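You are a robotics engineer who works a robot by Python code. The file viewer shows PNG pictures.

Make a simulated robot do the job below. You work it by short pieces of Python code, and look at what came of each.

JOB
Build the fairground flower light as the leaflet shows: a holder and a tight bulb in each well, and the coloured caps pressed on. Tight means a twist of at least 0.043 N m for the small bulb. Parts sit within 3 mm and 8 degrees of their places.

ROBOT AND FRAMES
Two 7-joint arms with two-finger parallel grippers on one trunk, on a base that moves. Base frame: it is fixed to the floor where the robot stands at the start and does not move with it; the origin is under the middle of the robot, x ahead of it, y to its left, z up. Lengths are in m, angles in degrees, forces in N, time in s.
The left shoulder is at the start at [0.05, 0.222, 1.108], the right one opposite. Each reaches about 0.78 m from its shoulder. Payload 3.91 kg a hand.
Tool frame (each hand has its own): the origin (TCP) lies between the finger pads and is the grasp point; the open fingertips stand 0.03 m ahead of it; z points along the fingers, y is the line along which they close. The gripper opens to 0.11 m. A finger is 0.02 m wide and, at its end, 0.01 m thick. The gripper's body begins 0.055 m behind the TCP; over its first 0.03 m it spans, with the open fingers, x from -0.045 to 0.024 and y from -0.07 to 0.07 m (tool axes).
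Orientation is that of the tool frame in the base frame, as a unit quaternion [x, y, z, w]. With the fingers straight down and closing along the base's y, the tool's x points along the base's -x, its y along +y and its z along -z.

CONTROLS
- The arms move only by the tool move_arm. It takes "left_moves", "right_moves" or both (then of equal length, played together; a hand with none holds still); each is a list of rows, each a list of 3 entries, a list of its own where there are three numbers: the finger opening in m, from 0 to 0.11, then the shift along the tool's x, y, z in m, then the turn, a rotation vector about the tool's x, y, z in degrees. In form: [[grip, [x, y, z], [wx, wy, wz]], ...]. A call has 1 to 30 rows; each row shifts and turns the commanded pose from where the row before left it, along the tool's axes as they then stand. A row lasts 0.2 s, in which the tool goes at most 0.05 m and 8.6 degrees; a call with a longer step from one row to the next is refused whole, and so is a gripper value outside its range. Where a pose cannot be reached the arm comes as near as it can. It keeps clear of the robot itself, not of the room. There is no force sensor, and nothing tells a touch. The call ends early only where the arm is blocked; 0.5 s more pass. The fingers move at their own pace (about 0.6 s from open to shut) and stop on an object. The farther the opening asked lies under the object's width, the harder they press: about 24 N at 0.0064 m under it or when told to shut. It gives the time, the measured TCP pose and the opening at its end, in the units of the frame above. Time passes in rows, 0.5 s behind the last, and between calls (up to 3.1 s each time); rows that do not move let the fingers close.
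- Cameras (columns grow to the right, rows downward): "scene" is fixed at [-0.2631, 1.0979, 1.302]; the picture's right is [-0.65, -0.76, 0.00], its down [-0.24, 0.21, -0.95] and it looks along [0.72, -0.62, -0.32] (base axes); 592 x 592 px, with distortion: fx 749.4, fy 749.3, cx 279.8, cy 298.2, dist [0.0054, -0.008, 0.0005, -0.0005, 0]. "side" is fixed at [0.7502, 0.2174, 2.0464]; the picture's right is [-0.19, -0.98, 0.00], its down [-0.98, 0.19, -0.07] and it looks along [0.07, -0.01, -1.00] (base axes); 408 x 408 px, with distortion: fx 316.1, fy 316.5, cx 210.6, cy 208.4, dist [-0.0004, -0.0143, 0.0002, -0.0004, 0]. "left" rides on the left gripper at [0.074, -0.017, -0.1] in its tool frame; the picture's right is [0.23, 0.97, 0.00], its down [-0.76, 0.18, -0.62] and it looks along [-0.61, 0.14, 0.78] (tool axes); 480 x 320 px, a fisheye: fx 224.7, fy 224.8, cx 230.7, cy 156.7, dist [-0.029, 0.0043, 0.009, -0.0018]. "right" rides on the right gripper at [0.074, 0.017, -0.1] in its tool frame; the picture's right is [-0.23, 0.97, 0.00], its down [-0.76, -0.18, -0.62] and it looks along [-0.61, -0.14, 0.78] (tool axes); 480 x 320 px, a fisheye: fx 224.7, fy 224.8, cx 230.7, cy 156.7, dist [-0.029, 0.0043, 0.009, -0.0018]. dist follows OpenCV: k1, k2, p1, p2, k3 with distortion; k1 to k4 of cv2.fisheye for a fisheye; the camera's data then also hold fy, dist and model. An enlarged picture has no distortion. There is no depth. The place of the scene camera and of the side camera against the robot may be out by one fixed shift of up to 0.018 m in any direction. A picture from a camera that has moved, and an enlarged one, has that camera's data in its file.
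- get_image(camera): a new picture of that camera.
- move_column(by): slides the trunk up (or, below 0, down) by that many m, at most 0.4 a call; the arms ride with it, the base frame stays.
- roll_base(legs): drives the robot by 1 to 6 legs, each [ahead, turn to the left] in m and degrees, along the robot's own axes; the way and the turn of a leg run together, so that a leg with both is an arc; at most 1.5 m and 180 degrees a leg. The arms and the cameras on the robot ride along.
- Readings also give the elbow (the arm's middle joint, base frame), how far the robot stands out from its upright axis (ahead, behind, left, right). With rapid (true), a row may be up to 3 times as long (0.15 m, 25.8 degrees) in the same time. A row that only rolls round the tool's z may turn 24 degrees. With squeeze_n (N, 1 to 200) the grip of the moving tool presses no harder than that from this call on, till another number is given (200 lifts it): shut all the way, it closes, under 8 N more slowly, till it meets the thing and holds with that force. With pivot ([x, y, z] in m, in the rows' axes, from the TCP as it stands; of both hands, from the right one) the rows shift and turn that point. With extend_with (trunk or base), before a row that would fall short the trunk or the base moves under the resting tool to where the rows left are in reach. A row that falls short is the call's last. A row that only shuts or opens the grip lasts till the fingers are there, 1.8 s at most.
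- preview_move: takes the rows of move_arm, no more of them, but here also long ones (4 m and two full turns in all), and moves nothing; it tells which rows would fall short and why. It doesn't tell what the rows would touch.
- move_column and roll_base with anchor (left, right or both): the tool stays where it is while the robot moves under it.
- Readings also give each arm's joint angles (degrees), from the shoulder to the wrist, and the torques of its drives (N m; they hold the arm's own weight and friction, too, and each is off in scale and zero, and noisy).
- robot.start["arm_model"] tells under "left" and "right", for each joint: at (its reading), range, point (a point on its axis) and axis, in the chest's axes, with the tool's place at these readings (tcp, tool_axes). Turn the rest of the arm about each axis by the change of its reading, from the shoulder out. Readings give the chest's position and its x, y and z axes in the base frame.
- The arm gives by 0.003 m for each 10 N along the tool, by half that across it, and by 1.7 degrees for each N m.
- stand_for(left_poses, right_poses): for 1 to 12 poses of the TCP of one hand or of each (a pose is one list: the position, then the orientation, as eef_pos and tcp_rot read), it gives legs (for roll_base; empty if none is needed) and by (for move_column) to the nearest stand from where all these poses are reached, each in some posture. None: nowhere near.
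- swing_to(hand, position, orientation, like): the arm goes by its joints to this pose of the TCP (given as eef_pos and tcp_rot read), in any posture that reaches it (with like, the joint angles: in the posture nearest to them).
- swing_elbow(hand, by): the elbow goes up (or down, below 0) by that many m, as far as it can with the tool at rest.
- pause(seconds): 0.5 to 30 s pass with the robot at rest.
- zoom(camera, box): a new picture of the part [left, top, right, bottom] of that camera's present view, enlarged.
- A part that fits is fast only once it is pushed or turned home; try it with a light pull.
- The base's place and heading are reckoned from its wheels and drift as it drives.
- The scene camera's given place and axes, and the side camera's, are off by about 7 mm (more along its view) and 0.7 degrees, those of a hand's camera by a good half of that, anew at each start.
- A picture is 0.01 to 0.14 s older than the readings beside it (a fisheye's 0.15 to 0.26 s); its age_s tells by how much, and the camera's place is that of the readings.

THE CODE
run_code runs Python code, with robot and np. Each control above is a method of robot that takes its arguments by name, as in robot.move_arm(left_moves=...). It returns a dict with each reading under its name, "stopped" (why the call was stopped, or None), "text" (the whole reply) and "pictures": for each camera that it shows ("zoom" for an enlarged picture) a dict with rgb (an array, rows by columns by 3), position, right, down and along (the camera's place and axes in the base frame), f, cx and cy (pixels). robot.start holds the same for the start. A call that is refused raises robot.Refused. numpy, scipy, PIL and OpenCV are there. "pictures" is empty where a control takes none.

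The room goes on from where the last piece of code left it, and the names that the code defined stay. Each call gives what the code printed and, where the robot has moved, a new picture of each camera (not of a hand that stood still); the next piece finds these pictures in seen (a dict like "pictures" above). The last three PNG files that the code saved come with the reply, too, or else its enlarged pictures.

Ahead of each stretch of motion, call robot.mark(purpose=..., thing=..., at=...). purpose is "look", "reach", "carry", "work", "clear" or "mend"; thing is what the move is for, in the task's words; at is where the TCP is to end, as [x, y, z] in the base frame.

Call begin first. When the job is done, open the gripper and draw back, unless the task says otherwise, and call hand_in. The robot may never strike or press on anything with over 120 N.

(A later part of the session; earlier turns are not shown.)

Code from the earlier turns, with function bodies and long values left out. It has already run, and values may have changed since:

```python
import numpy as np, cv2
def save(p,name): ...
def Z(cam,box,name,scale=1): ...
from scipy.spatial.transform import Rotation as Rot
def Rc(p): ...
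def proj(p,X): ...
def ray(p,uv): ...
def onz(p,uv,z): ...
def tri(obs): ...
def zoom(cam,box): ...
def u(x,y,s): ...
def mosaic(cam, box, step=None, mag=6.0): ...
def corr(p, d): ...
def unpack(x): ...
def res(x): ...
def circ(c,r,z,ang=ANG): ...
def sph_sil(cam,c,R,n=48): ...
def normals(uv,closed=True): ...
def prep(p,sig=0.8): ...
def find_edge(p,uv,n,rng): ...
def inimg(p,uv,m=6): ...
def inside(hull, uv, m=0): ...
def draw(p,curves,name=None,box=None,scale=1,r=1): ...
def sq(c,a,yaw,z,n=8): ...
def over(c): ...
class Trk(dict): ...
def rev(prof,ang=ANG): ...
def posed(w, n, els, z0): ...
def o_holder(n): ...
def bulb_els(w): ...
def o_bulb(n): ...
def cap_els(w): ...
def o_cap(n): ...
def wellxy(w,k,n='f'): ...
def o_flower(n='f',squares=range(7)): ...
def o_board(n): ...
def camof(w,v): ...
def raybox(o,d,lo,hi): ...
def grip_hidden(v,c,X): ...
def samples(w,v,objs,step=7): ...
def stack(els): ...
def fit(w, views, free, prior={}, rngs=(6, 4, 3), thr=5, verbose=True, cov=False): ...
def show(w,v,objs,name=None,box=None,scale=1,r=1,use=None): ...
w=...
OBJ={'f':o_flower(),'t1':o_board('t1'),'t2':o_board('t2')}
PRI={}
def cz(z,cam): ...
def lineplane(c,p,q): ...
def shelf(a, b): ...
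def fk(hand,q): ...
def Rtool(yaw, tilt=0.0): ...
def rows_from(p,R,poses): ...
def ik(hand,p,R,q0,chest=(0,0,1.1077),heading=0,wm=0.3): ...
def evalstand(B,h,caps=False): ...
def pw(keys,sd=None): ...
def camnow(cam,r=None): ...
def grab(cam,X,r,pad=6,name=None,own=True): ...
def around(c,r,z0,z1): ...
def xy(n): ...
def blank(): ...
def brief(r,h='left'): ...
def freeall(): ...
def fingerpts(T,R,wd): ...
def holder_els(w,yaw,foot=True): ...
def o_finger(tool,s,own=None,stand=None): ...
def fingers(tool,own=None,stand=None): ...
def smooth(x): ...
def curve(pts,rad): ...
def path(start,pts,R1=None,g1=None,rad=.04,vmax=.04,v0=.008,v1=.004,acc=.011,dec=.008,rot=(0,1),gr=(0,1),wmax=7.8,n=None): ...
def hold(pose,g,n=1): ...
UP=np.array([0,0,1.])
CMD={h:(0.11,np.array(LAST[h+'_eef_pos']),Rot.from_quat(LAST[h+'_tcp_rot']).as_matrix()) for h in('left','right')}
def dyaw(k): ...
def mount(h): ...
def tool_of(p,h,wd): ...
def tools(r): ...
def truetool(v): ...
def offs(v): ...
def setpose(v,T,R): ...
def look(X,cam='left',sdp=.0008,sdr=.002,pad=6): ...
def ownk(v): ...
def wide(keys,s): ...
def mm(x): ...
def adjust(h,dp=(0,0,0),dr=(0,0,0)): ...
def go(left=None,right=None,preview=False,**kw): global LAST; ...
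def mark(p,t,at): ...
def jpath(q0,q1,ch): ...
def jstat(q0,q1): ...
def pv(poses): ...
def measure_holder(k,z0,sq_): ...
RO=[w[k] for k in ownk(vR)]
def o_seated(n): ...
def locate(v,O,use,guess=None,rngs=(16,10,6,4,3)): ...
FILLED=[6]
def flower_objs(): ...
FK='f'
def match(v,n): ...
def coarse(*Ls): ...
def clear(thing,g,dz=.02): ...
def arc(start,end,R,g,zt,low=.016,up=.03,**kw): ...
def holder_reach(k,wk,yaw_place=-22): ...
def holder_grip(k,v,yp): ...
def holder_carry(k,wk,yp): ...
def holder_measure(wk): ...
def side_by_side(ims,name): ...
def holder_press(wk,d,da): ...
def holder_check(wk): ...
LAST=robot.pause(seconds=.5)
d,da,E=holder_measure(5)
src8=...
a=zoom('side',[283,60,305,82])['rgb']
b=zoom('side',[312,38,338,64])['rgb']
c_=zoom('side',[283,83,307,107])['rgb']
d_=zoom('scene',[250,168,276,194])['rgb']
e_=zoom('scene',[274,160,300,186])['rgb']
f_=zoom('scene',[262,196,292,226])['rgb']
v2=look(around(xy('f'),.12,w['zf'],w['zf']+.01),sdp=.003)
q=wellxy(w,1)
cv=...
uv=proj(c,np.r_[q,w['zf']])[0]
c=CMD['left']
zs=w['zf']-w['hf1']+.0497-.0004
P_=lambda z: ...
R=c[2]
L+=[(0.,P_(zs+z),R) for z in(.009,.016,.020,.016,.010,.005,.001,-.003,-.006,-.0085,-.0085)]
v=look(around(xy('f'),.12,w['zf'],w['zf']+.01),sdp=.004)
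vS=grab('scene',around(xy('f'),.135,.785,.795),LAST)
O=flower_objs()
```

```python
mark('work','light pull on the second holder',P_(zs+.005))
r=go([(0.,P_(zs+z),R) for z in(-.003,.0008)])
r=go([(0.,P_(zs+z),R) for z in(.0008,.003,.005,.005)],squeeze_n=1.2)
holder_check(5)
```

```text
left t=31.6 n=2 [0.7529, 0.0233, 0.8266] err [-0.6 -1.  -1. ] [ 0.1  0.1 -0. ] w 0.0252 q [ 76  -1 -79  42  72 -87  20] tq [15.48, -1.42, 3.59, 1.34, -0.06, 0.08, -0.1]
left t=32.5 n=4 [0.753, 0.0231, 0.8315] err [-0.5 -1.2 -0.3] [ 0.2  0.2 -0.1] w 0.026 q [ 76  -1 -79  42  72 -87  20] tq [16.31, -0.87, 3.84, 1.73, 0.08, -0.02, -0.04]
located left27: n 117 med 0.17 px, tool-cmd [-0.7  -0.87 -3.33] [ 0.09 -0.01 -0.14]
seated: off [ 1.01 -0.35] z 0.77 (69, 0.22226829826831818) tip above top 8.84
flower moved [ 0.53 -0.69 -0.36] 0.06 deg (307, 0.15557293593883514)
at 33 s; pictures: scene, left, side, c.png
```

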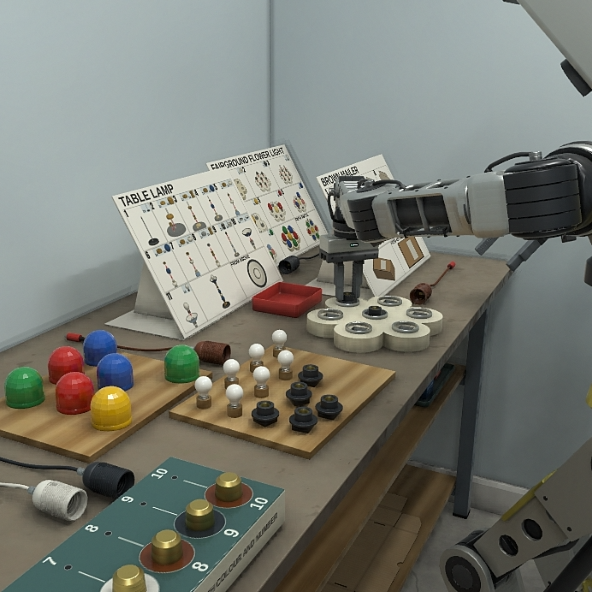

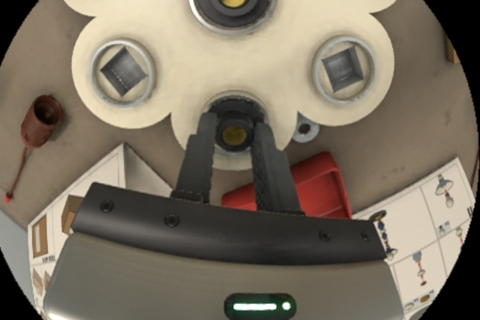

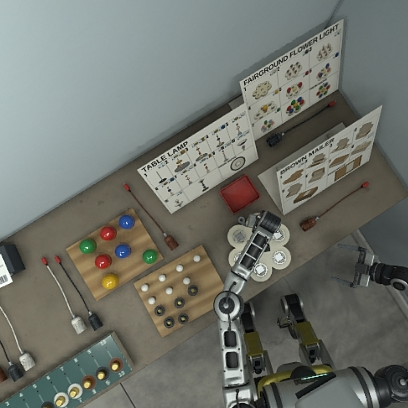

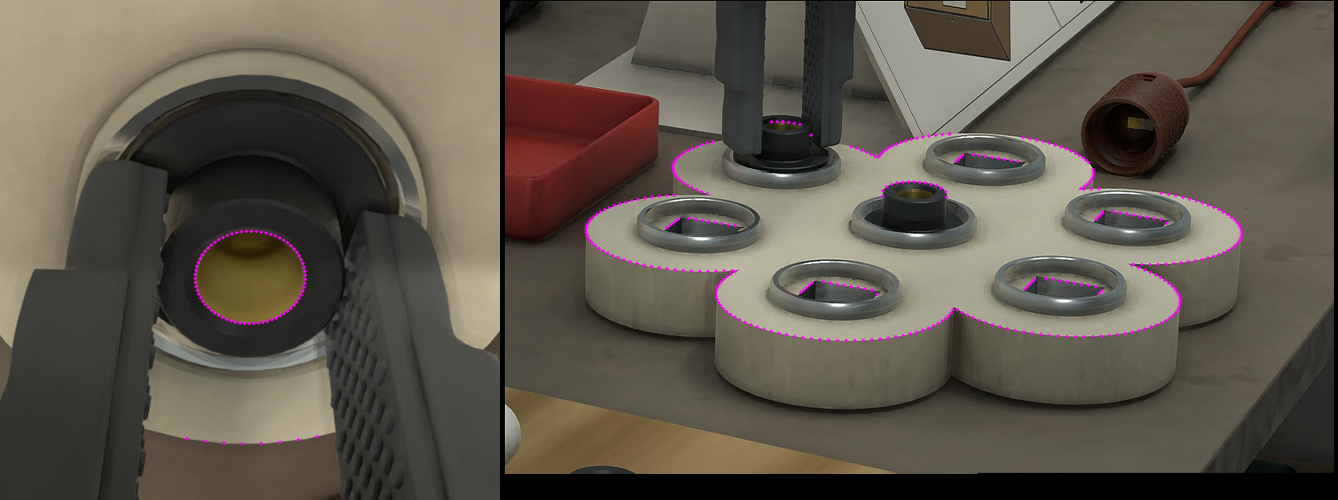

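```python
mark('carry','set the second holder down in its well',P_(zs))
r=go([(0.,P_(zs+z),R) for z in(.002,-.0002)])
w['h5x'],w['h5y']=wellxy(w,5); w['h5z']=-.0005
def holder_set(wk,d,da):
    assert np.linalg.norm(d)<.004 and abs(da)<6
    c=CMD['left']; seat=np.r_[c[1][:2]-d,w['zf']-w['hf1']+.0497]
    R=Rot.from_euler('z',-da*.7 if abs(da)>1.5 else 0,degrees=True).as_matrix()@c[2]
    mark('carry','set the holder into its well',seat)
    L=path(c,[seat+UP*.016,seat-UP*.002],R,rad=.002,vmax=.008,v0=.003,v1=.002,acc=.003,dec=.003,rot=(0,.2))
    r=go(L); e=r['left_eef_pos'][2]-seat[2]; print('height over seat',mm(e)); assert e<.002,'not down'
    n='h%d'%wk; q=wellxy(w,wk,FK)
    if wk not in FILLED: FILLED.append(wk)
    w[n+'x'],w[n+'y'],w[n+'z']=q[0],q[1],-.0005
def flower_check(name='c.png'):
    O=flower_objs(); vS=grab('scene',around(xy(FK),.135,.785,.80),LAST); vR=grab('right',around(xy(FK),.135,.785,.80),LAST)
    for j in range(6): w[vR['own']+str(j)]=RO[j]; PRI[vR['own']+str(j)]=(RO[j],.0015)
    fit(w,[(vR,O,['f'])],ownk(vR),PRI,rngs=(5,3),verbose=False)
    w2=dict(w); fit(w2,[(vS,O,['f'])],[FK+'x',FK+'y',FK+'a'],rngs=(6,4,3),verbose=False); print('flower moved',mm([w2[k]-w[k] for k in(FK+'x',FK+'y')]),'%.2f deg'%np.degrees(w2[FK+'a']-w[FK+'a']),match(vS,'f'))
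    ns=['h%d'%k for k in FILLED]; w2=dict(w)
    fit(w2,[(vS,O,ns),(vR,O,ns)],[n+a for n in ns for a in'xyz'],{n+a:(w[n+a],.002) for n in ns for a in'xyz'},rngs=(6,4,3),verbose=False)
    print({k:list(mm([w2['h%dx'%k]-wellxy(w,k,FK)[0],w2['h%dy'%k]-wellxy(w,k,FK)[1],w2['h%dz'%k]]).round(1).tolist()) for k in FILLED})
    show(w2,vS,O,name,scale=.8)
clear('second holder',.042)
v,yp=holder_reach(4,4)
flower_check()
```

```text
left t=33.2 n=2 [0.7531, 0.0226, 0.8274] err [-0.4 -1.7  0.8] [ 0.   0.1 -0.1] w 0.026 q [ 76  -1 -79  41  72 -87  19] tq [14.4, -0.93, 3.44, 1.63, -0.01, 0.13, -0.07]
left t=34.1 n=3 [0.7531, 0.0243, 0.8446] err [-0.4  0.  -2. ] [ 0.   0.1 -0.1] w 0.0416 q [ 77   0 -78  44  72 -89  20] tq [15.77, -0.45, 3.9, 1.72, 0.05, -0.09, -0.02]
left t=37.1 n=14 [0.5458, 0.3222, 0.8406] err [-2.  -1.4 -2.4] [ 0.2  0.1 -0.4] w 0.0416 q [ 61  74 -72 118  78 -84  24] tq [7.79, 4.59, 5.41, 1.23, -0.09, 0.11, -0.03]
elbow [0.3283, 0.5073, 1.0637]
located left29: n 313 med 0.31 px, tool-cmd [-1.81 -0.4   3.62] [ 0.12  0.14 -0.36]
H4 (124, 0.24763807654380798)
flower moved [ 0.02 -0.01] 0.04 deg (215, 0.15349408984184265)
{6: [-0.0, 0.4, -0.4], 5: [0.6, -0.4, -0.4]}
at 37 s; pictures: scene, left, side, a.png, c.png
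```

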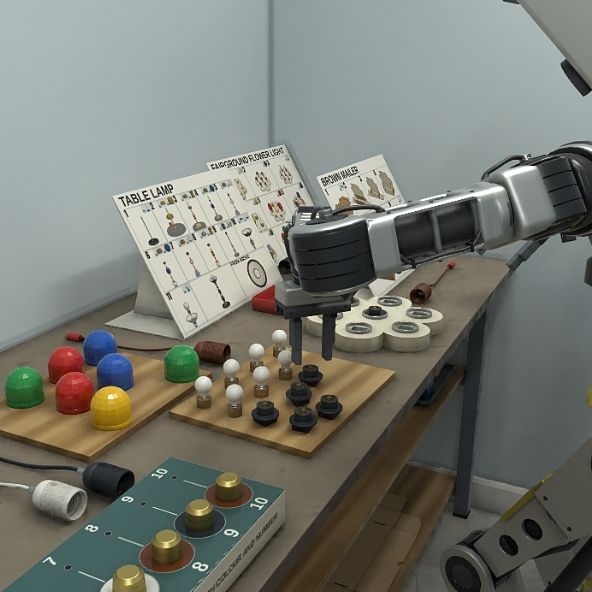

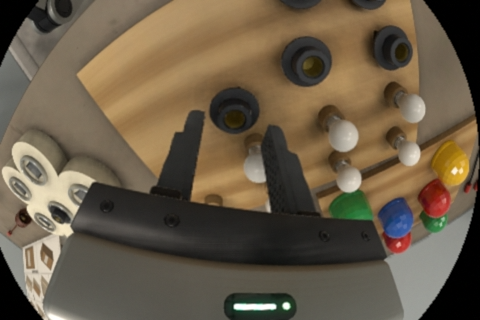

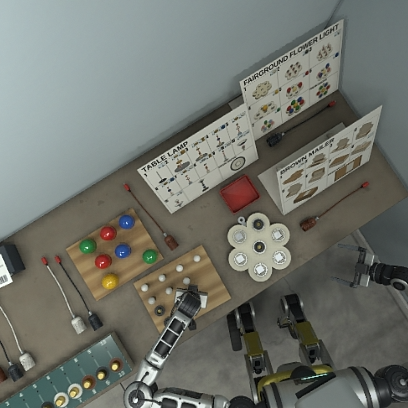

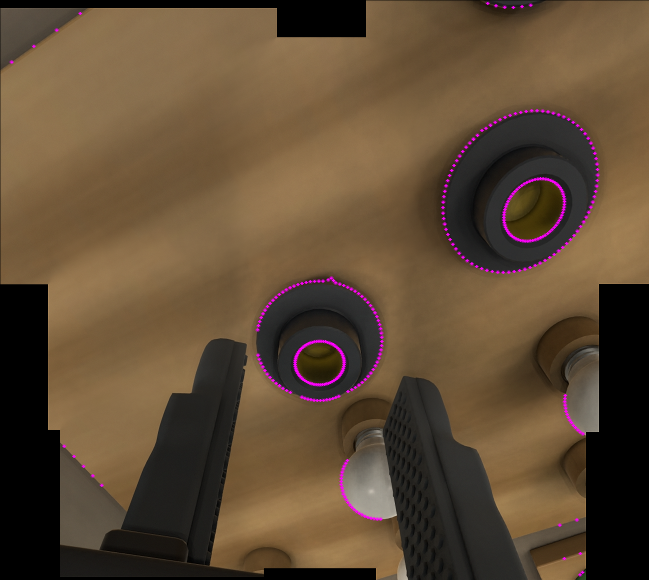

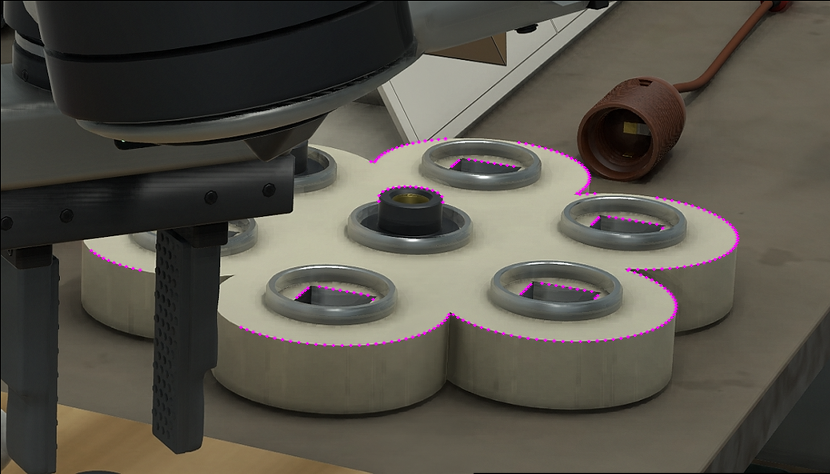

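```python
def zerr(v): return .5*((LAST['left_eef_pos'][2]-CMD['left'][1][2])+(v['seen'][0][2]-CMD['left'][1][2]))
def holder_grip(k,v,yp):
    n='H%d'%k; old=xy(n); w2=dict(w); fit(w2,[(v,OBJ,[n])],[n+'x',n+'y'],rngs=(4,3),verbose=False); q=np.array([w2[n+'x'],w2[n+'y']]); print('holder shift',mm(q-old),'zerr',mm(zerr(v)))
    assert np.linalg.norm(q-old)<.0015
    E=offs(v)[0]; g=np.r_[q-E[:2],w['zt']+.0502-.7*zerr(v)]
    L=path(CMD['left'],[g+UP*.012,g],None,.036,rad=.006,vmax=.015,v0=.008,v1=.003,dec=.005); L+=hold(L[-1],.036)+hold(L[-1],0.)
    r=go(L[:-2]+L[-1:]); assert .0235<r['left_width']<.0265,'grip'
    OBJ.pop(n)
EF=np.array([-.0005,-.0008,0])
holder_grip(4,v,yp)
d,da,E=holder_carry(4,4,yp)
holder_set(4,d,da)
```

```text
holder shift [-0.02 -0.01] zerr -2.1
left t=38.5 n=4 [0.5487, 0.3248, 0.822] err [-0.9  0.8 -0.9] [0.2 0.1 0.1] w 0.0251 q [ 59  73 -74 116  76 -82  24] tq [8.1, 3.78, 5.19, 1.46, 0.06, 0.05, -0.06]
left t=41.9 n=15 [0.6964, -0.0439, 0.8467] err [-1.8  0.6 -0.6] [-0.1  0.2  0.2] w 0.0251 q [ 75  -4 -78  55  71 -91  35] tq [14.69, -0.88, 4.63, 1.76, -0.06, 0.1, 0.02]
located left32: n 154 med 0.23 px, tool-cmd [-0.96 -1.09  2.44] [-0.01  0.19  0.21]
Traceback (most recent call last):
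  File "code52", line 12, in <module>
    d,da,E=holder_carry(4,4,yp)
           ~~~~~~~~~~~~^^^^^^^^
AssertionError: ('held', (61, 1.6034306287765503))
at 42 s; pictures: scene, left, side, 547_zoom.png, 548_zoom.png, 552_zoom.png
```

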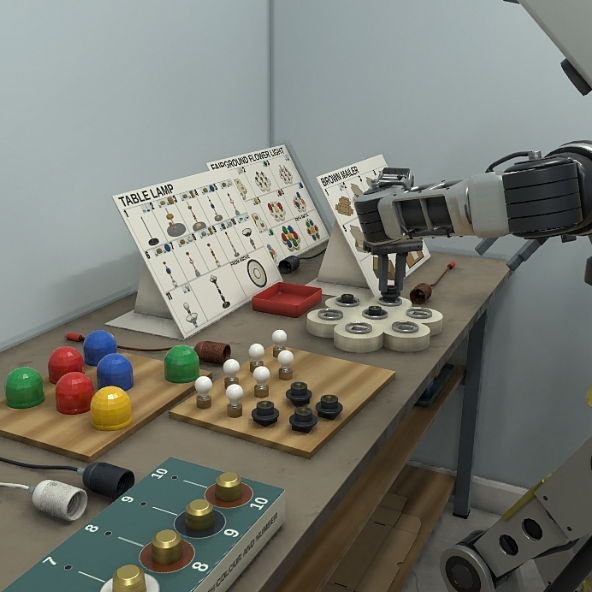

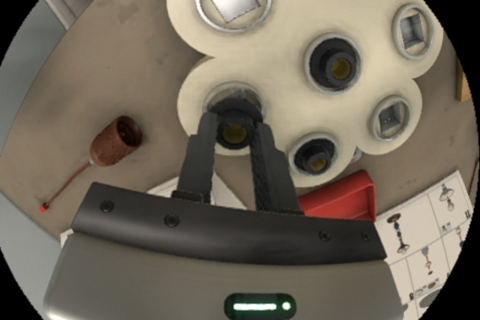

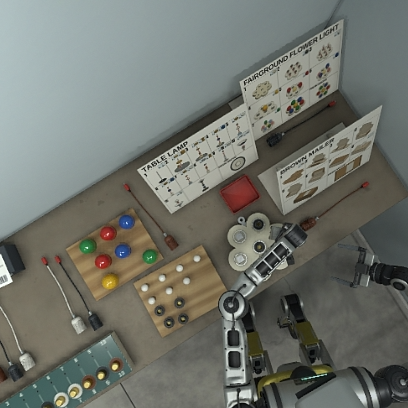

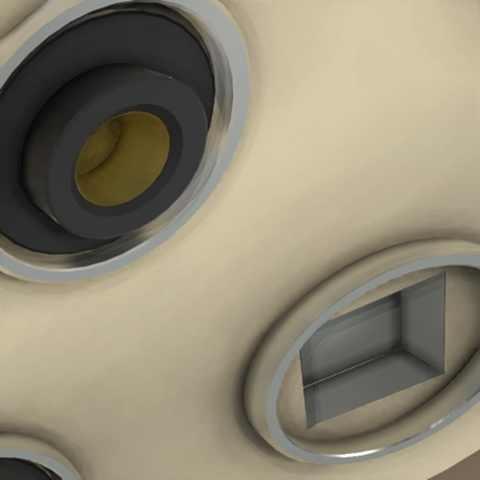

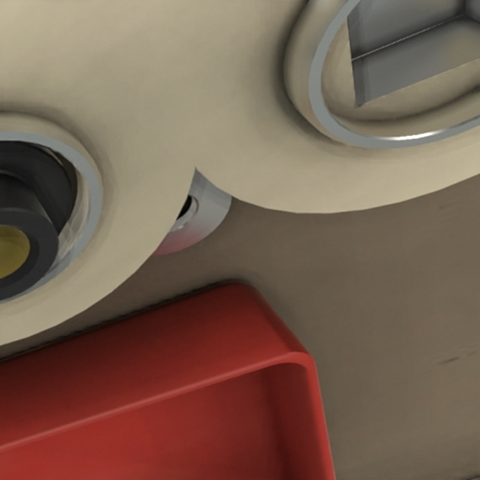

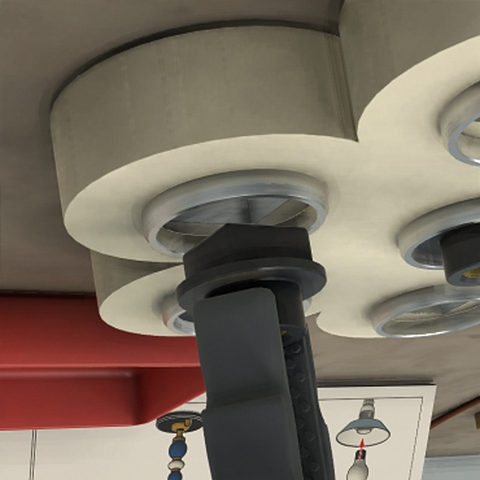

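```python
def holder_measure(wk):
    r=LAST; q=wellxy(w,wk,FK)
    v=look(np.vstack([around(q,.06,w['zf'],w['zf']+.02),around(xy(FK)*.6+q*.4,.08,w['zf'],w['zf'])]),sdp=.003,sdr=.002); vR=grab('right',around(q,.04,.785,.83),r)
    for j in range(6): w[vR['own']+str(j)]=RO[j]; PRI[vR['own']+str(j)]=(RO[j],.0015)
    O=flower_objs(); c=CMD['left']; O['hd']=o_holder('hd')
    w.update(hdx=c[1][0]+EF[0],hdy=c[1][1]+EF[1],hdz=c[1][2]+.002-.0502-w['zt'],hda=w[FK+'a']+w['wa'])
    locate(v,O,['f'],EF+[0,0,.002]); m=match(v,'f'); assert m[0]>80 and m[1]<.6,('flower',m)
    T,R=truetool(v); o=T+R@[0,0,.0502]; w.update(hdx=o[0],hdy=o[1],hdz=o[2]-w['zt'])
    fit(w,[(v,O,['hd'])],['hdx','hdy','hdz'],{'hdz':(w['hdz'],.001)},rngs=(20,14,8,5,3),verbose=False); m=match(v,'hd')
    d=xy('hd')-q; inh=R.T@(np.r_[xy('hd'),w['hdz']+w['zt']]-T)
    fit(w,[(vR,O,['f'])],ownk(vR),PRI,rngs=(5,3),verbose=False); w2=dict(w)
    s=fit(w2,[(vR,O,['hd'])],['hdx','hdy','hdz','hda'],{'hdx':(w['hdx'],.0005),'hdy':(w['hdy'],.0005)},rngs=(10,6,4,3),verbose=False)
    da=np.degrees(w2['hda']-w[FK+'a']-w['wa']); dR=np.array([w2['hdx']-q[0],w2['hdy']-q[1]])
    print('holder-well',mm(d),m,'in hand',mm(inh),'| right view',mm(dR),'yaw %.1f (%.1f)'%(da,np.degrees(s['hda'])),match(vR,'hd'))
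    uv=proj(camof(w,v),np.r_[q,.81])[0]; a=show(w,v,O,None,box=[uv[0]-250,uv[1]-250,uv[0]+250,uv[1]+230]); b=show(w2,vR,O,None); side_by_side([a,b],'b.png')
    assert m[0]>50 and m[1]<.7,('held',m)
    assert np.linalg.norm(d-dR)<.001
    return (d+dR)/2,da,offs(v)[0]
d,da,E=holder_measure(4)
```

```text
located left34: n 154 med 0.23 px, tool-cmd [-0.96 -1.09  2.43] [-0.01  0.2   0.21]
holder-well [-1.41  0.01] (94, 0.2662201374769211) in hand [ 0.84 -0.01 50.56] | right view [-1.42 -0.01] yaw -0.5 (1.2) (39, 0.3355414718389511)
at 42 s; pictures: b.png
```

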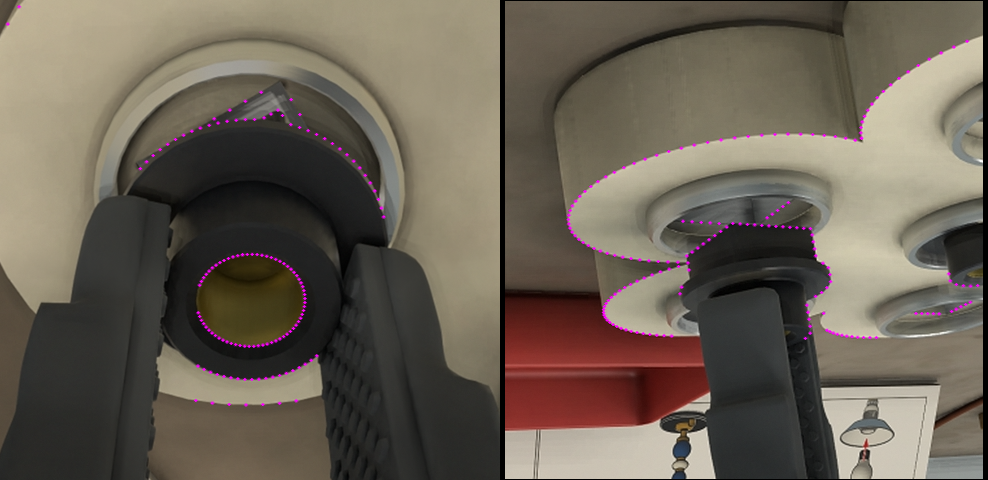

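```python
def holder_set(wk,d,da):
    assert np.linalg.norm(d)<.004 and abs(da)<6
    c=CMD['left']; seat=np.r_[c[1][:2]-d,w['zf']-w['hf1']+.05]
    R=Rot.from_euler('z',-da*.7 if abs(da)>1.5 else 0,degrees=True).as_matrix()@c[2]
    mark('carry','set the holder into its well',seat)
    L=path(c,[seat+UP*.016,seat-UP*.002],R,rad=.002,vmax=.008,v0=.003,v1=.002,acc=.003,dec=.003,rot=(0,.2))
    r=go(L); e=r['left_eef_pos'][2]-seat[2]; print('height over seat',mm(e)); assert e<.003,'not down'
    n='h%d'%wk; q=wellxy(w,wk,FK)
    if wk not in FILLED: FILLED.append(wk)
    w[n+'x'],w[n+'y'],w[n+'z']=q[0],q[1],-.0005
holder_set(4,d,da)
clear('third holder',.042)
v,yp=holder_reach(3,0)
flower_check()
```

```text
left t=43.1 n=5 [0.6988, -0.045, 0.8277] err [-0.8 -0.5  2.2] [-0.2  0.3  0.2] w 0.0251 q [ 73  -4 -79  52  70 -89  34] tq [11.52, -2.3, 3.25, 1.04, -0.05, 0.25, -0.07]
height over seat 0.2
left t=44.1 n=3 [0.6985, -0.0452, 0.8437] err [-1.1 -0.7 -1.8] [-0.1  0.2 -0.3] w 0.042 q [ 75  -4 -78  54  70 -91  34] tq [14.76, -1.39, 5.06, 1.6, 0.05, -0.05, -0.06]
left t=47.7 n=16 [0.5108, 0.3833, 0.8411] err [ 0.1 -0.2 -1.9] [-0.  -0.1  0.2] w 0.042 q [ 58  88 -74 120  81 -77  -9] tq [5.26, 5.57, 5.19, 0.36, -0.01, 0.11, -0.08]
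elbow [0.2651, 0.5207, 1.096]
located left36: n 430 med 0.37 px, tool-cmd [-1.01  0.4   1.21] [ 0.01 -0.02  0.12]
H3 (119, 0.3133603036403656)
flower moved [ 0.03 -0.02] 0.03 deg (199, 0.13884033262729645)
{6: [-0.0, 0.4, -0.4], 5: [0.5, -0.2, -0.4], 4: [0.2, 0.4, -0.4]}
at 48 s; pictures: scene, left, side, a.png, c.png
```

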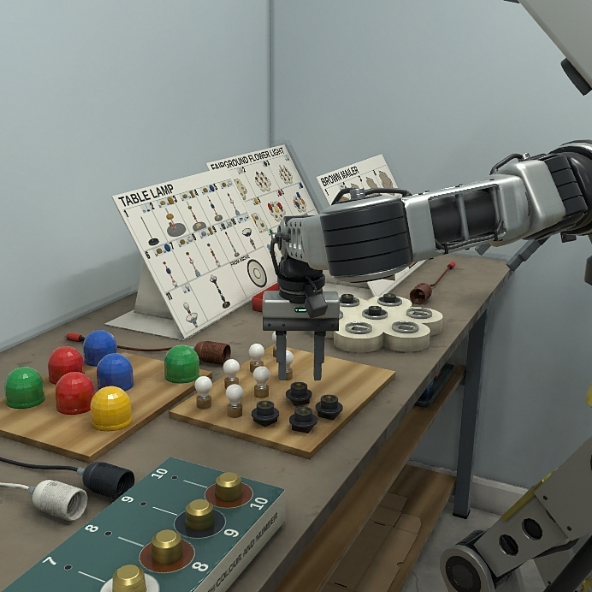

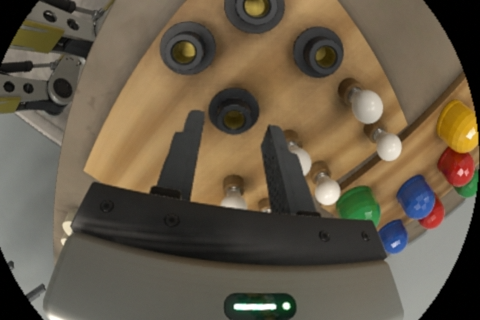

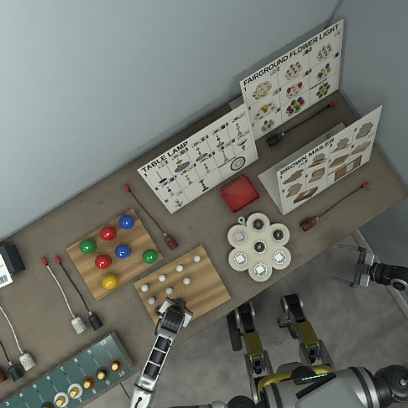

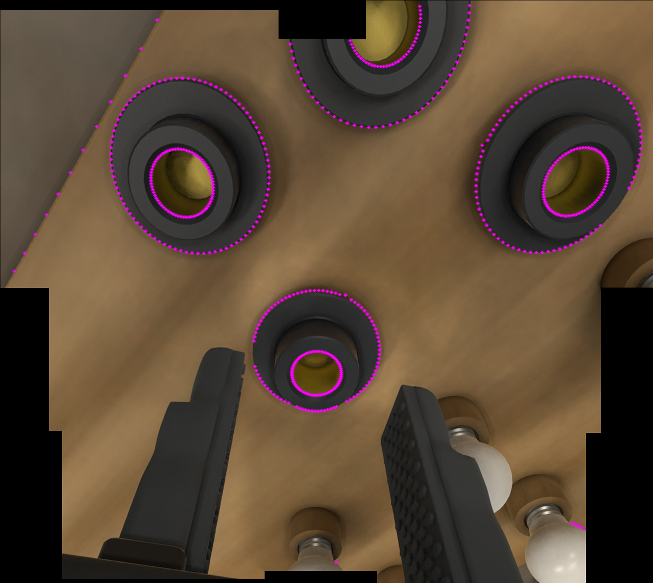

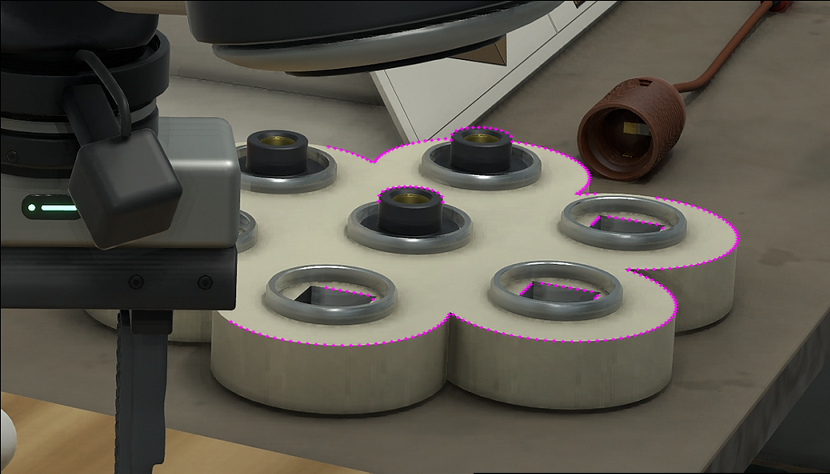

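```python
def holder_grip(k,v,yp):
    n='H%d'%k; old=xy(n); w2=dict(w); fit(w2,[(v,OBJ,[n])],[n+'x',n+'y'],rngs=(4,3),verbose=False); q=np.array([w2[n+'x'],w2[n+'y']]); print('holder shift',mm(q-old),'zerr',mm(zerr(v)))
    assert np.linalg.norm(q-old)<.0015
    E=offs(v)[0]*.6+np.array([-.0005,0,0])*.4; g=np.r_[q-E[:2],w['zt']+.0504-.3*zerr(v)]
    L=path(CMD['left'],[g+UP*.012,g],None,.036,rad=.006,vmax=.015,v0=.008,v1=.003,dec=.005); L+=hold(L[-1],0.)
    r=go(L); assert .0235<r['left_width']<.0265,'grip'
    OBJ.pop(n)
EF=np.array([-.0008,-.0008,0])
holder_grip(3,v,yp); d,da,E=holder_carry(3,0,yp); holder_set(0,d,da)
clear('fourth holder',.042)
v,yp=holder_reach(2,3)
flower_check('a.png')
```

```text
holder shift [-0.05 -0.01] zerr -1.74
left t=49.1 n=4 [0.5105, 0.3832, 0.8213] err [-0.9 -0.  -0.9] [ 0.1 -0.  -0.1] w 0.0245 q [ 56  87 -75 119  79 -74  -9] tq [6.44, 5.63, 5.57, 0.78, 0.0, 0.01, -0.02]
left t=52.3 n=14 [0.7202, 0.1053, 0.8462] err [-0.5 -1.  -1.1] [-0.1  0.2 -0.5] w 0.0245 q [ 73  20 -76  70  73 -92  45] tq [14.87, -0.43, 5.35, 1.41, -0.05, 0.01, -0.03]
located left39: n 118 med 0.26 px, tool-cmd [-0.87 -0.28  0.63] [ 0.01  0.12 -0.34]
holder-well [-0.12  0.52] (107, 0.24706074595451355) in hand [-0.06 -0.01 50.27] | right view [-0.11  0.51] yaw 0.4 (2.3) (25, 0.22171704471111298)
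left t=53.7 n=5 [0.7206, 0.105, 0.8277] err [-0.2 -0.8  2.2] [ 0.1  0.1 -0. ] w 0.0245 q [ 72  19 -76  68  71 -90  45] tq [11.7, -0.31, 4.1, 1.54, 0.1, 0.34, 0.02]
height over seat 0.2
left t=54.7 n=3 [0.7197, 0.1059, 0.8454] err [-1.1  0.1 -0.1] [ 0.1 -0.  -0. ] w 0.0417 q [ 73  20 -75  70  72 -92  46] tq [14.42, -0.45, 5.33, 1.3, -0.01, 0.13, -0.08]
left t=57.7 n=14 [0.4482, 0.3801, 0.8421] err [-0.4  0.  -0.9] [0.1 0.1 0.1] w 0.0417 q [ 57 100 -78 132  80 -72  14] tq [3.76, 4.94, 4.67, 0.5, -0.07, 0.01, 0.01]
elbow [0.2164, 0.5201, 1.126]
located left41: n 294 med 0.62 px, tool-cmd [-0.44  0.4   5.88] [0.   0.01 0.04]
H2 (117, 0.3601642847061157)
flower moved [ 0.11 -0.09] 0.01 deg (135, 0.09963139146566391)
{6: [0.0, 0.4, -0.4], 5: [0.5, -0.2, -0.4], 4: [0.2, 0.4, -0.4], 0: [0.1, -0.0, -0.5]}
at 58 s; pictures: scene, left, side, b.png, a.png
```

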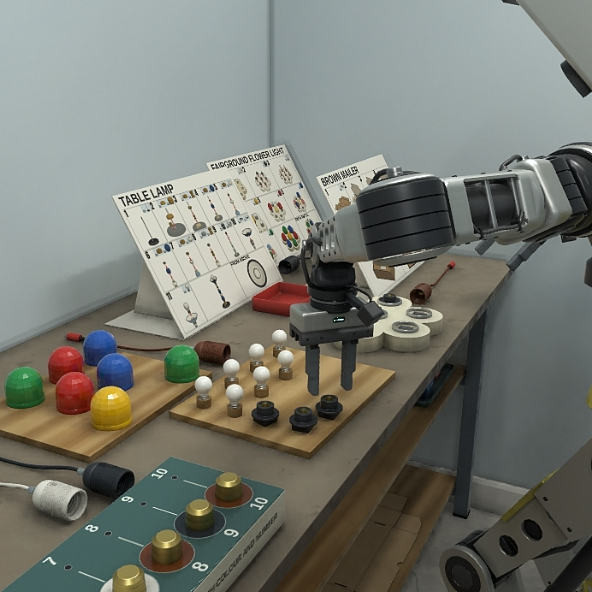

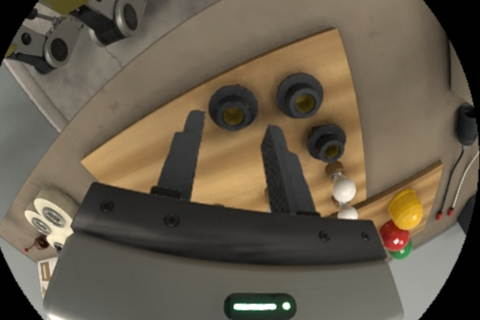

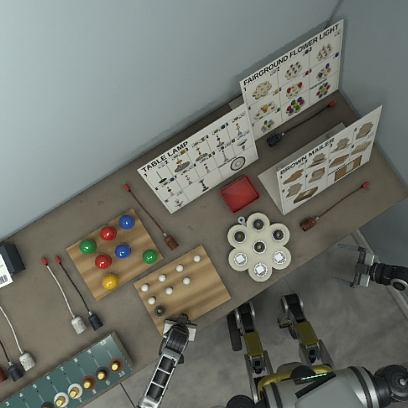

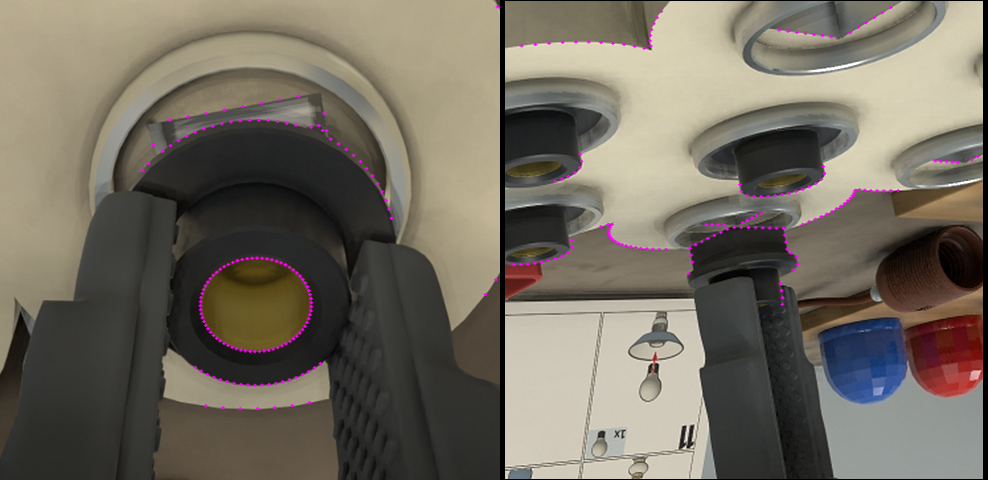

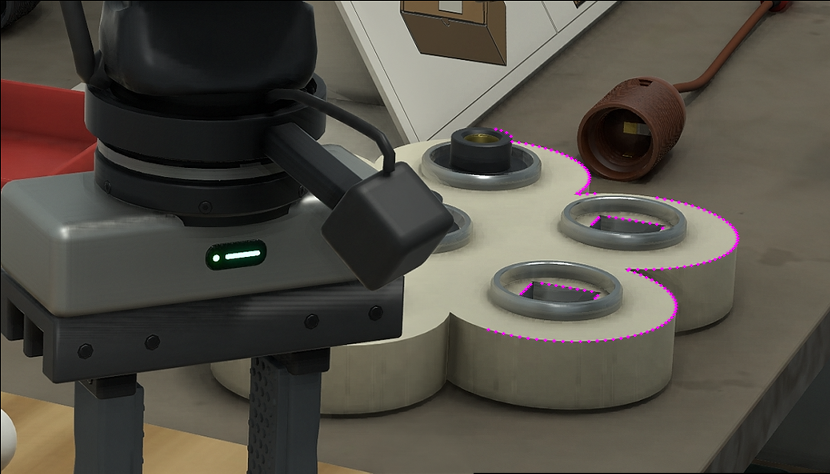

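```python
holder_grip(2,v,yp); d,da,E=holder_carry(2,3,yp); holder_set(3,d,da)
clear('fifth holder',.042)
v,yp=holder_reach(1,2)
```

```text
holder shift [-0.01  0.  ] zerr -0.17
left t=59.2 n=4 [0.4493, 0.3804, 0.8207] err [ 0.3  0.6 -1. ] [ 0.4  0.2 -0.2] w 0.0247 q [ 55  98 -80 131  76 -69  14] tq [3.69, 5.27, 4.61, 0.84, 0.06, -0.04, -0.07]
left t=62.8 n=16 [0.6108, -0.0332, 0.8456] err [-0.6 -1.5 -1.7] [0.3 0.2 0.2] w 0.0247 q [ 72   7 -81  85  71 -95  53] tq [13.07, -1.82, 5.7, 1.75, -0.02, 0.04, -0.06]
located left44: n 153 med 0.19 px, tool-cmd [-1.29 -0.9   0.62] [0.13 0.12 0.03]
holder-well [ 0.03 -0.28] (106, 0.20799293369054794) in hand [-0.68 -0.04 49.23] | right view [ 0.14 -0.36] yaw 0.1 (1.3) (36, 0.14759931713342667)
left t=64.0 n=5 [0.6111, -0.0306, 0.8253] err [-0.2  0.7 -0.2] [0.  0.  0.1] w 0.0247 q [ 70   7 -82  84  70 -93  53] tq [10.29, -1.12, 3.99, 1.42, -0.15, 0.34, -0.07]
height over seat -2.2
left t=65.0 n=3 [0.6099, -0.032, 0.8447] err [-1.4 -0.7 -0.8] [0.  0.  0.1] w 0.0418 q [ 71   7 -80  85  71 -95  54] tq [13.25, -2.2, 5.87, 1.72, 0.07, -0.02, -0.03]
left t=68.7 n=17 [0.4444, 0.4366, 0.8409] err [-0.2  0.7 -2.1] [ 0.1  0.2 -0.1] w 0.0418 q [ 58 105 -80 125  84 -68   4] tq [2.84, 5.78, 5.09, 0.48, -0.09, 0.0, 0.01]
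elbow [0.1908, 0.5193, 1.1427]
located left46: n 184 med 0.25 px, tool-cmd [-1.51  0.73  3.93] [-0.01  0.03 -0.21]
H1 (127, 0.35919588804244995)
at 69 s; pictures: scene, left, side, b.png, a.png
```

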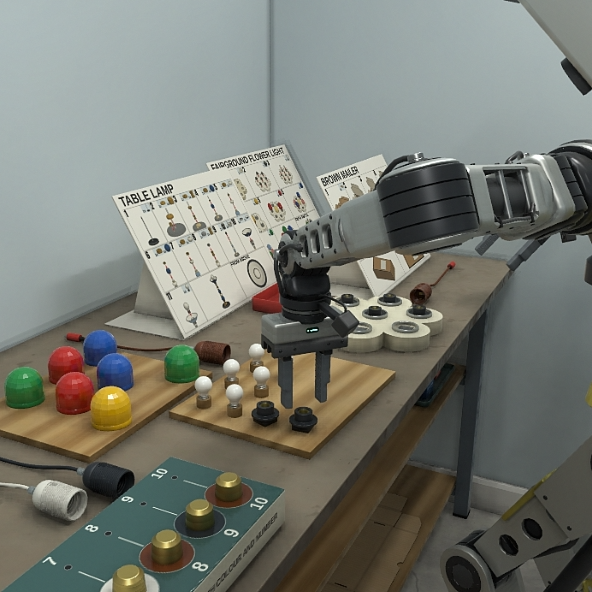

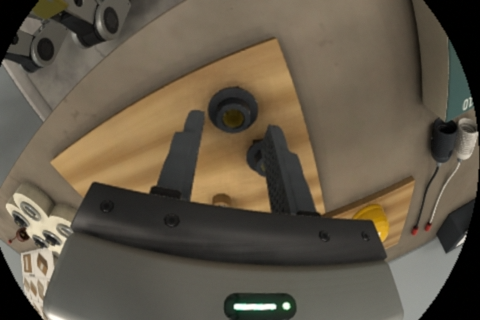

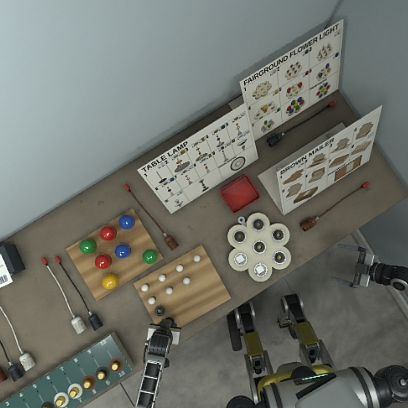

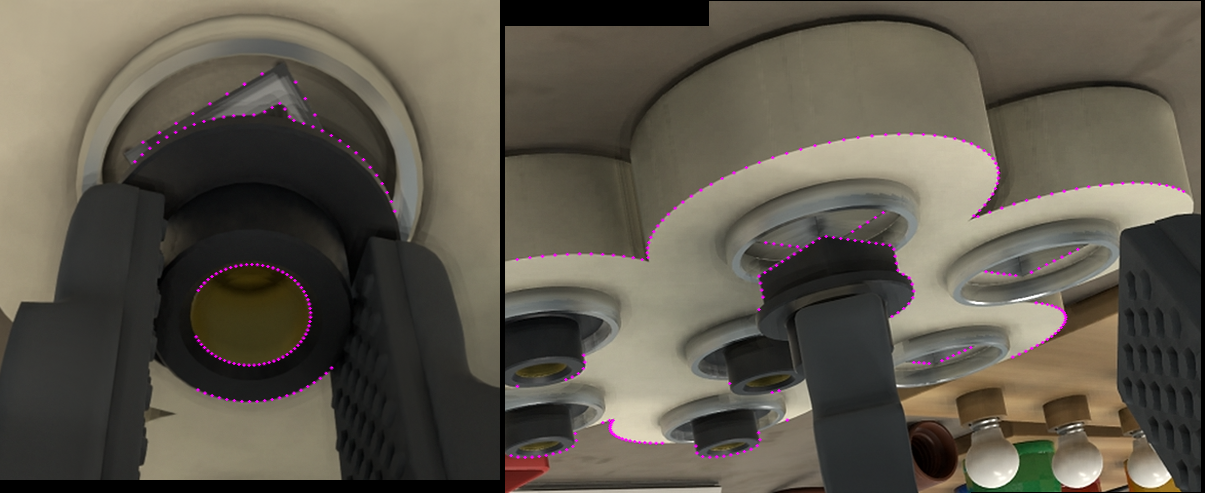

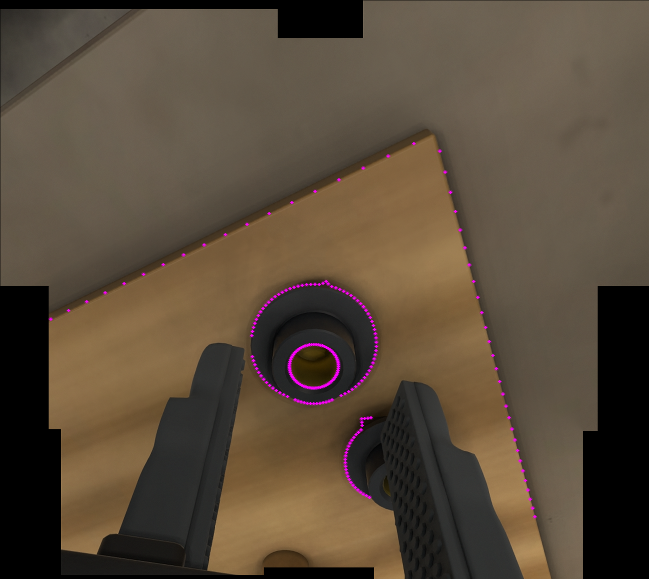

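```python
holder_grip(1,v,yp); d,da,E=holder_carry(1,2,yp); holder_set(2,d,da)
clear('sixth holder',.042)
v,yp=holder_reach(0,1,yaw_place=-12)
```

```text
holder shift [-0.01  0.  ] zerr -1.51
left t=70.2 n=4 [0.4462, 0.435, 0.8199] err [ 0.5 -0.4 -2.2] [ 0.1  0.1 -0.2] w 0.0249 q [ 56 103 -83 123  81 -65   5] tq [3.3, 5.59, 4.81, 0.63, 0.08, 0.0, -0.02]
left t=73.6 n=15 [0.5796, 0.0491, 0.8446] err [ 0.7 -1.1 -2.7] [ 0.1  0.1 -0. ] w 0.0249 q [ 68  24 -78 104  72 -97  56] tq [11.99, -0.11, 5.96, 1.73, -0.07, 0.07, 0.01]
located left47: n 111 med 0.25 px, tool-cmd [-0.79 -0.2   1.22] [-0.02  0.02 -0.04]
holder-well [-0.35  0.7 ] (111, 0.22009862959384918) in hand [ 0.35 -0.02 49.7 ] | right view [-0.33  0.69] yaw 1.4 (1.9) (27, 0.19778038561344147)
left t=74.8 n=5 [0.5789, 0.049, 0.8275] err [-0.4 -0.5  2. ] [ 0.1  0.1 -0. ] w 0.0249 q [ 66  24 -80 103  69 -95  55] tq [9.57, -0.5, 4.05, 0.89, -0.15, 0.22, -0.1]
height over seat -0.0
left t=75.8 n=3 [0.5785, 0.0483, 0.8451] err [-0.8 -1.2 -0.4] [ 0.1  0.1 -0. ] w 0.0417 q [ 68  24 -79 104  71 -97  56] tq [12.48, -0.83, 5.71, 1.49, 0.07, -0.08, -0.05]
left t=79.2 n=15 [0.4947, 0.4647, 0.841] err [-0.7  0.7 -2. ] [ 0.1  0.1 -0. ] w 0.0417 q [ 53  97 -71 112  87 -72  -6] tq [4.28, 6.5, 5.48, 0.53, -0.08, 0.07, 0.02]
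elbow [0.2287, 0.5208, 1.125]
located left49: n 178 med 0.21 px, tool-cmd [-0.74  0.58  2.27] [-0.1   0.1  -0.03]
H0 (130, 0.22242821007966995)
at 79 s; pictures: scene, left, side, b.png, a.png
```

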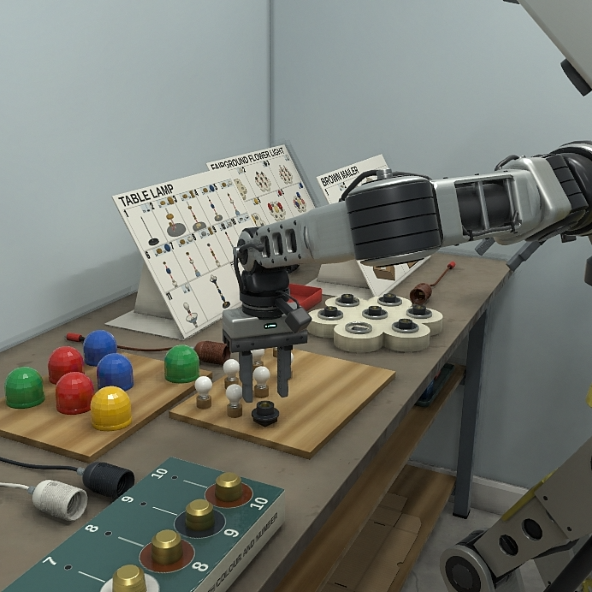

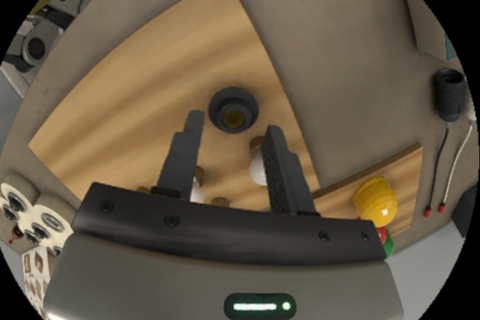

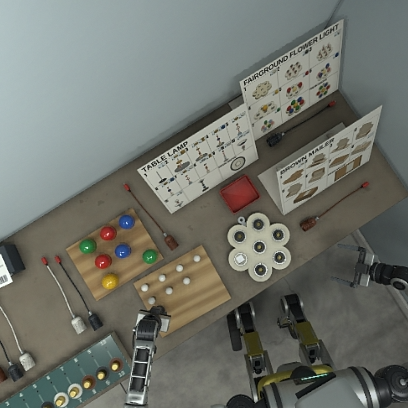

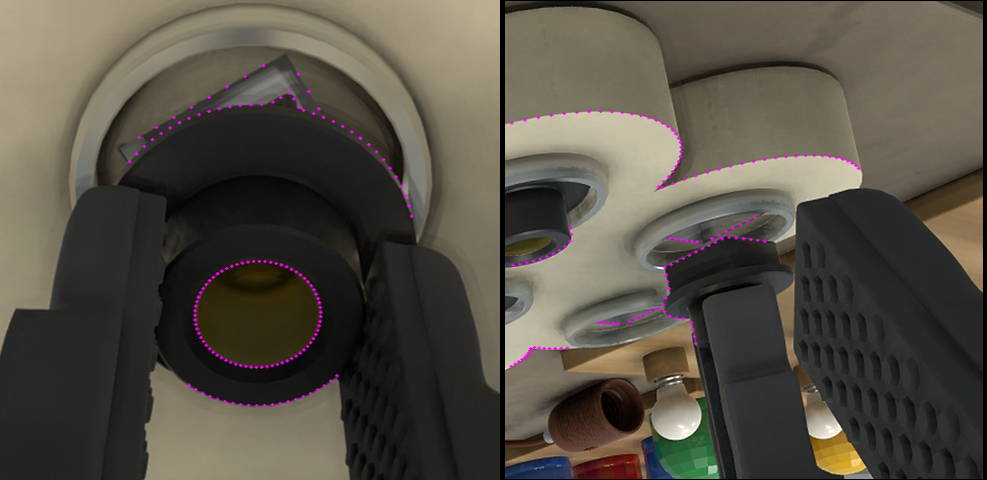

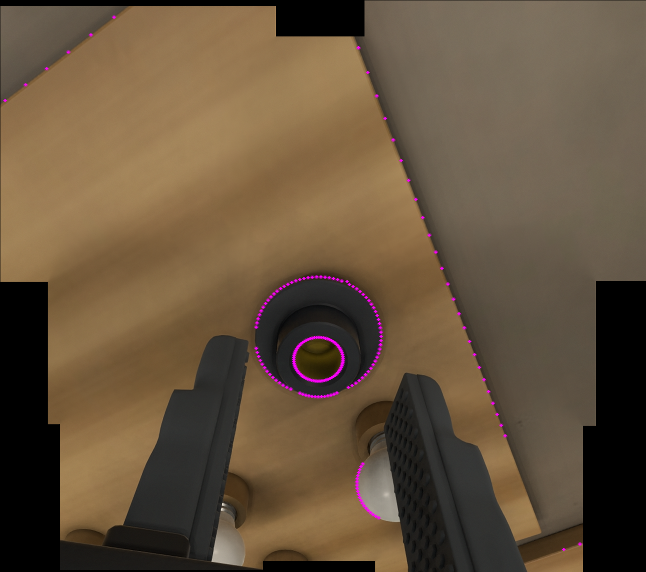

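```python
holder_grip(0,v,yp); d,da,E=holder_carry(0,1,yp); holder_set(1,d,da)
r=clear('last holder',.042); print([l for l in r['text'].split('\n') if 'allow' in l])
flower_check('a.png')
vS=grab('scene',np.vstack([around(xy('B%d'%k),.02,.77,.825) for k in range(7)]),LAST)
w2=dict(w); ns=['B%d'%k for k in range(7)]; fit(w2,[(vS,OBJ,ns)],[n+a for n in ns for a in'xy'],rngs=(5,3)); print([mm([w2[n+'x']-w[n+'x'],w2[n+'y']-w[n+'y']]).tolist() for n in ns])
c=camof(w,vS); q=xy('B1'); uv=proj(c,np.r_[q,.795])[0]
cv=[(proj(c,circ(q,rr,w['zt']+zz)[::2]),col) for rr,zz,col in((.0115,0,(255,0,0)),(.0115,.0135,(255,0,0)),(.007,.0175,(0,255,0)))]
draw(vS,cv,'c.png',[uv[0]-80,uv[1]-115,uv[0]+80,uv[1]+125],3.5,1.5)
```

```text
holder shift [-0.01 -0.01] zerr -1.53
left t=80.6 n=4 [0.4956, 0.4632, 0.821] err [-0.4 -0.4 -1.1] [ 0.1  0.1 -0. ] w 0.0249 q [ 51  95 -73 111  85 -69  -5] tq [4.82, 6.86, 5.36, 0.23, -0.05, 0.03, -0.02]
left t=83.9 n=15 [0.6323, 0.1186, 0.8464] err [-1.3 -0.6 -0.9] [ 0.   0.1 -0.4] w 0.0249 q [ 68  32 -74  98  72 -96  60] tq [12.81, 0.97, 5.86, 1.49, -0.04, 0.13, -0.07]
located left50: n 75 med 0.24 px, tool-cmd [-1.31 -0.11  4.06] [ 0.   -0.01 -0.29]
Traceback (most recent call last):
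  File "code58", line 2, in <module>
    holder_grip(0,v,yp); d,da,E=holder_carry(0,1,yp); holder_set(1,d,da)
                                ~~~~~~~~~~~~^^^^^^^^
  File "code53", line 8, in holder_measure
    locate(v,O,['f'],EF+[0,0,.002]); m=match(v,'f'); assert m[0]>80 and m[1]<.6,('flower',m)
                                                            ^^^^^^^^^^^^^^^^^^^
AssertionError: ('flower', (75, 0.24222658574581146))
at 84 s; pictures: scene, left, side, 749_zoom.png, 750_zoom.png, 754_zoom.png
```

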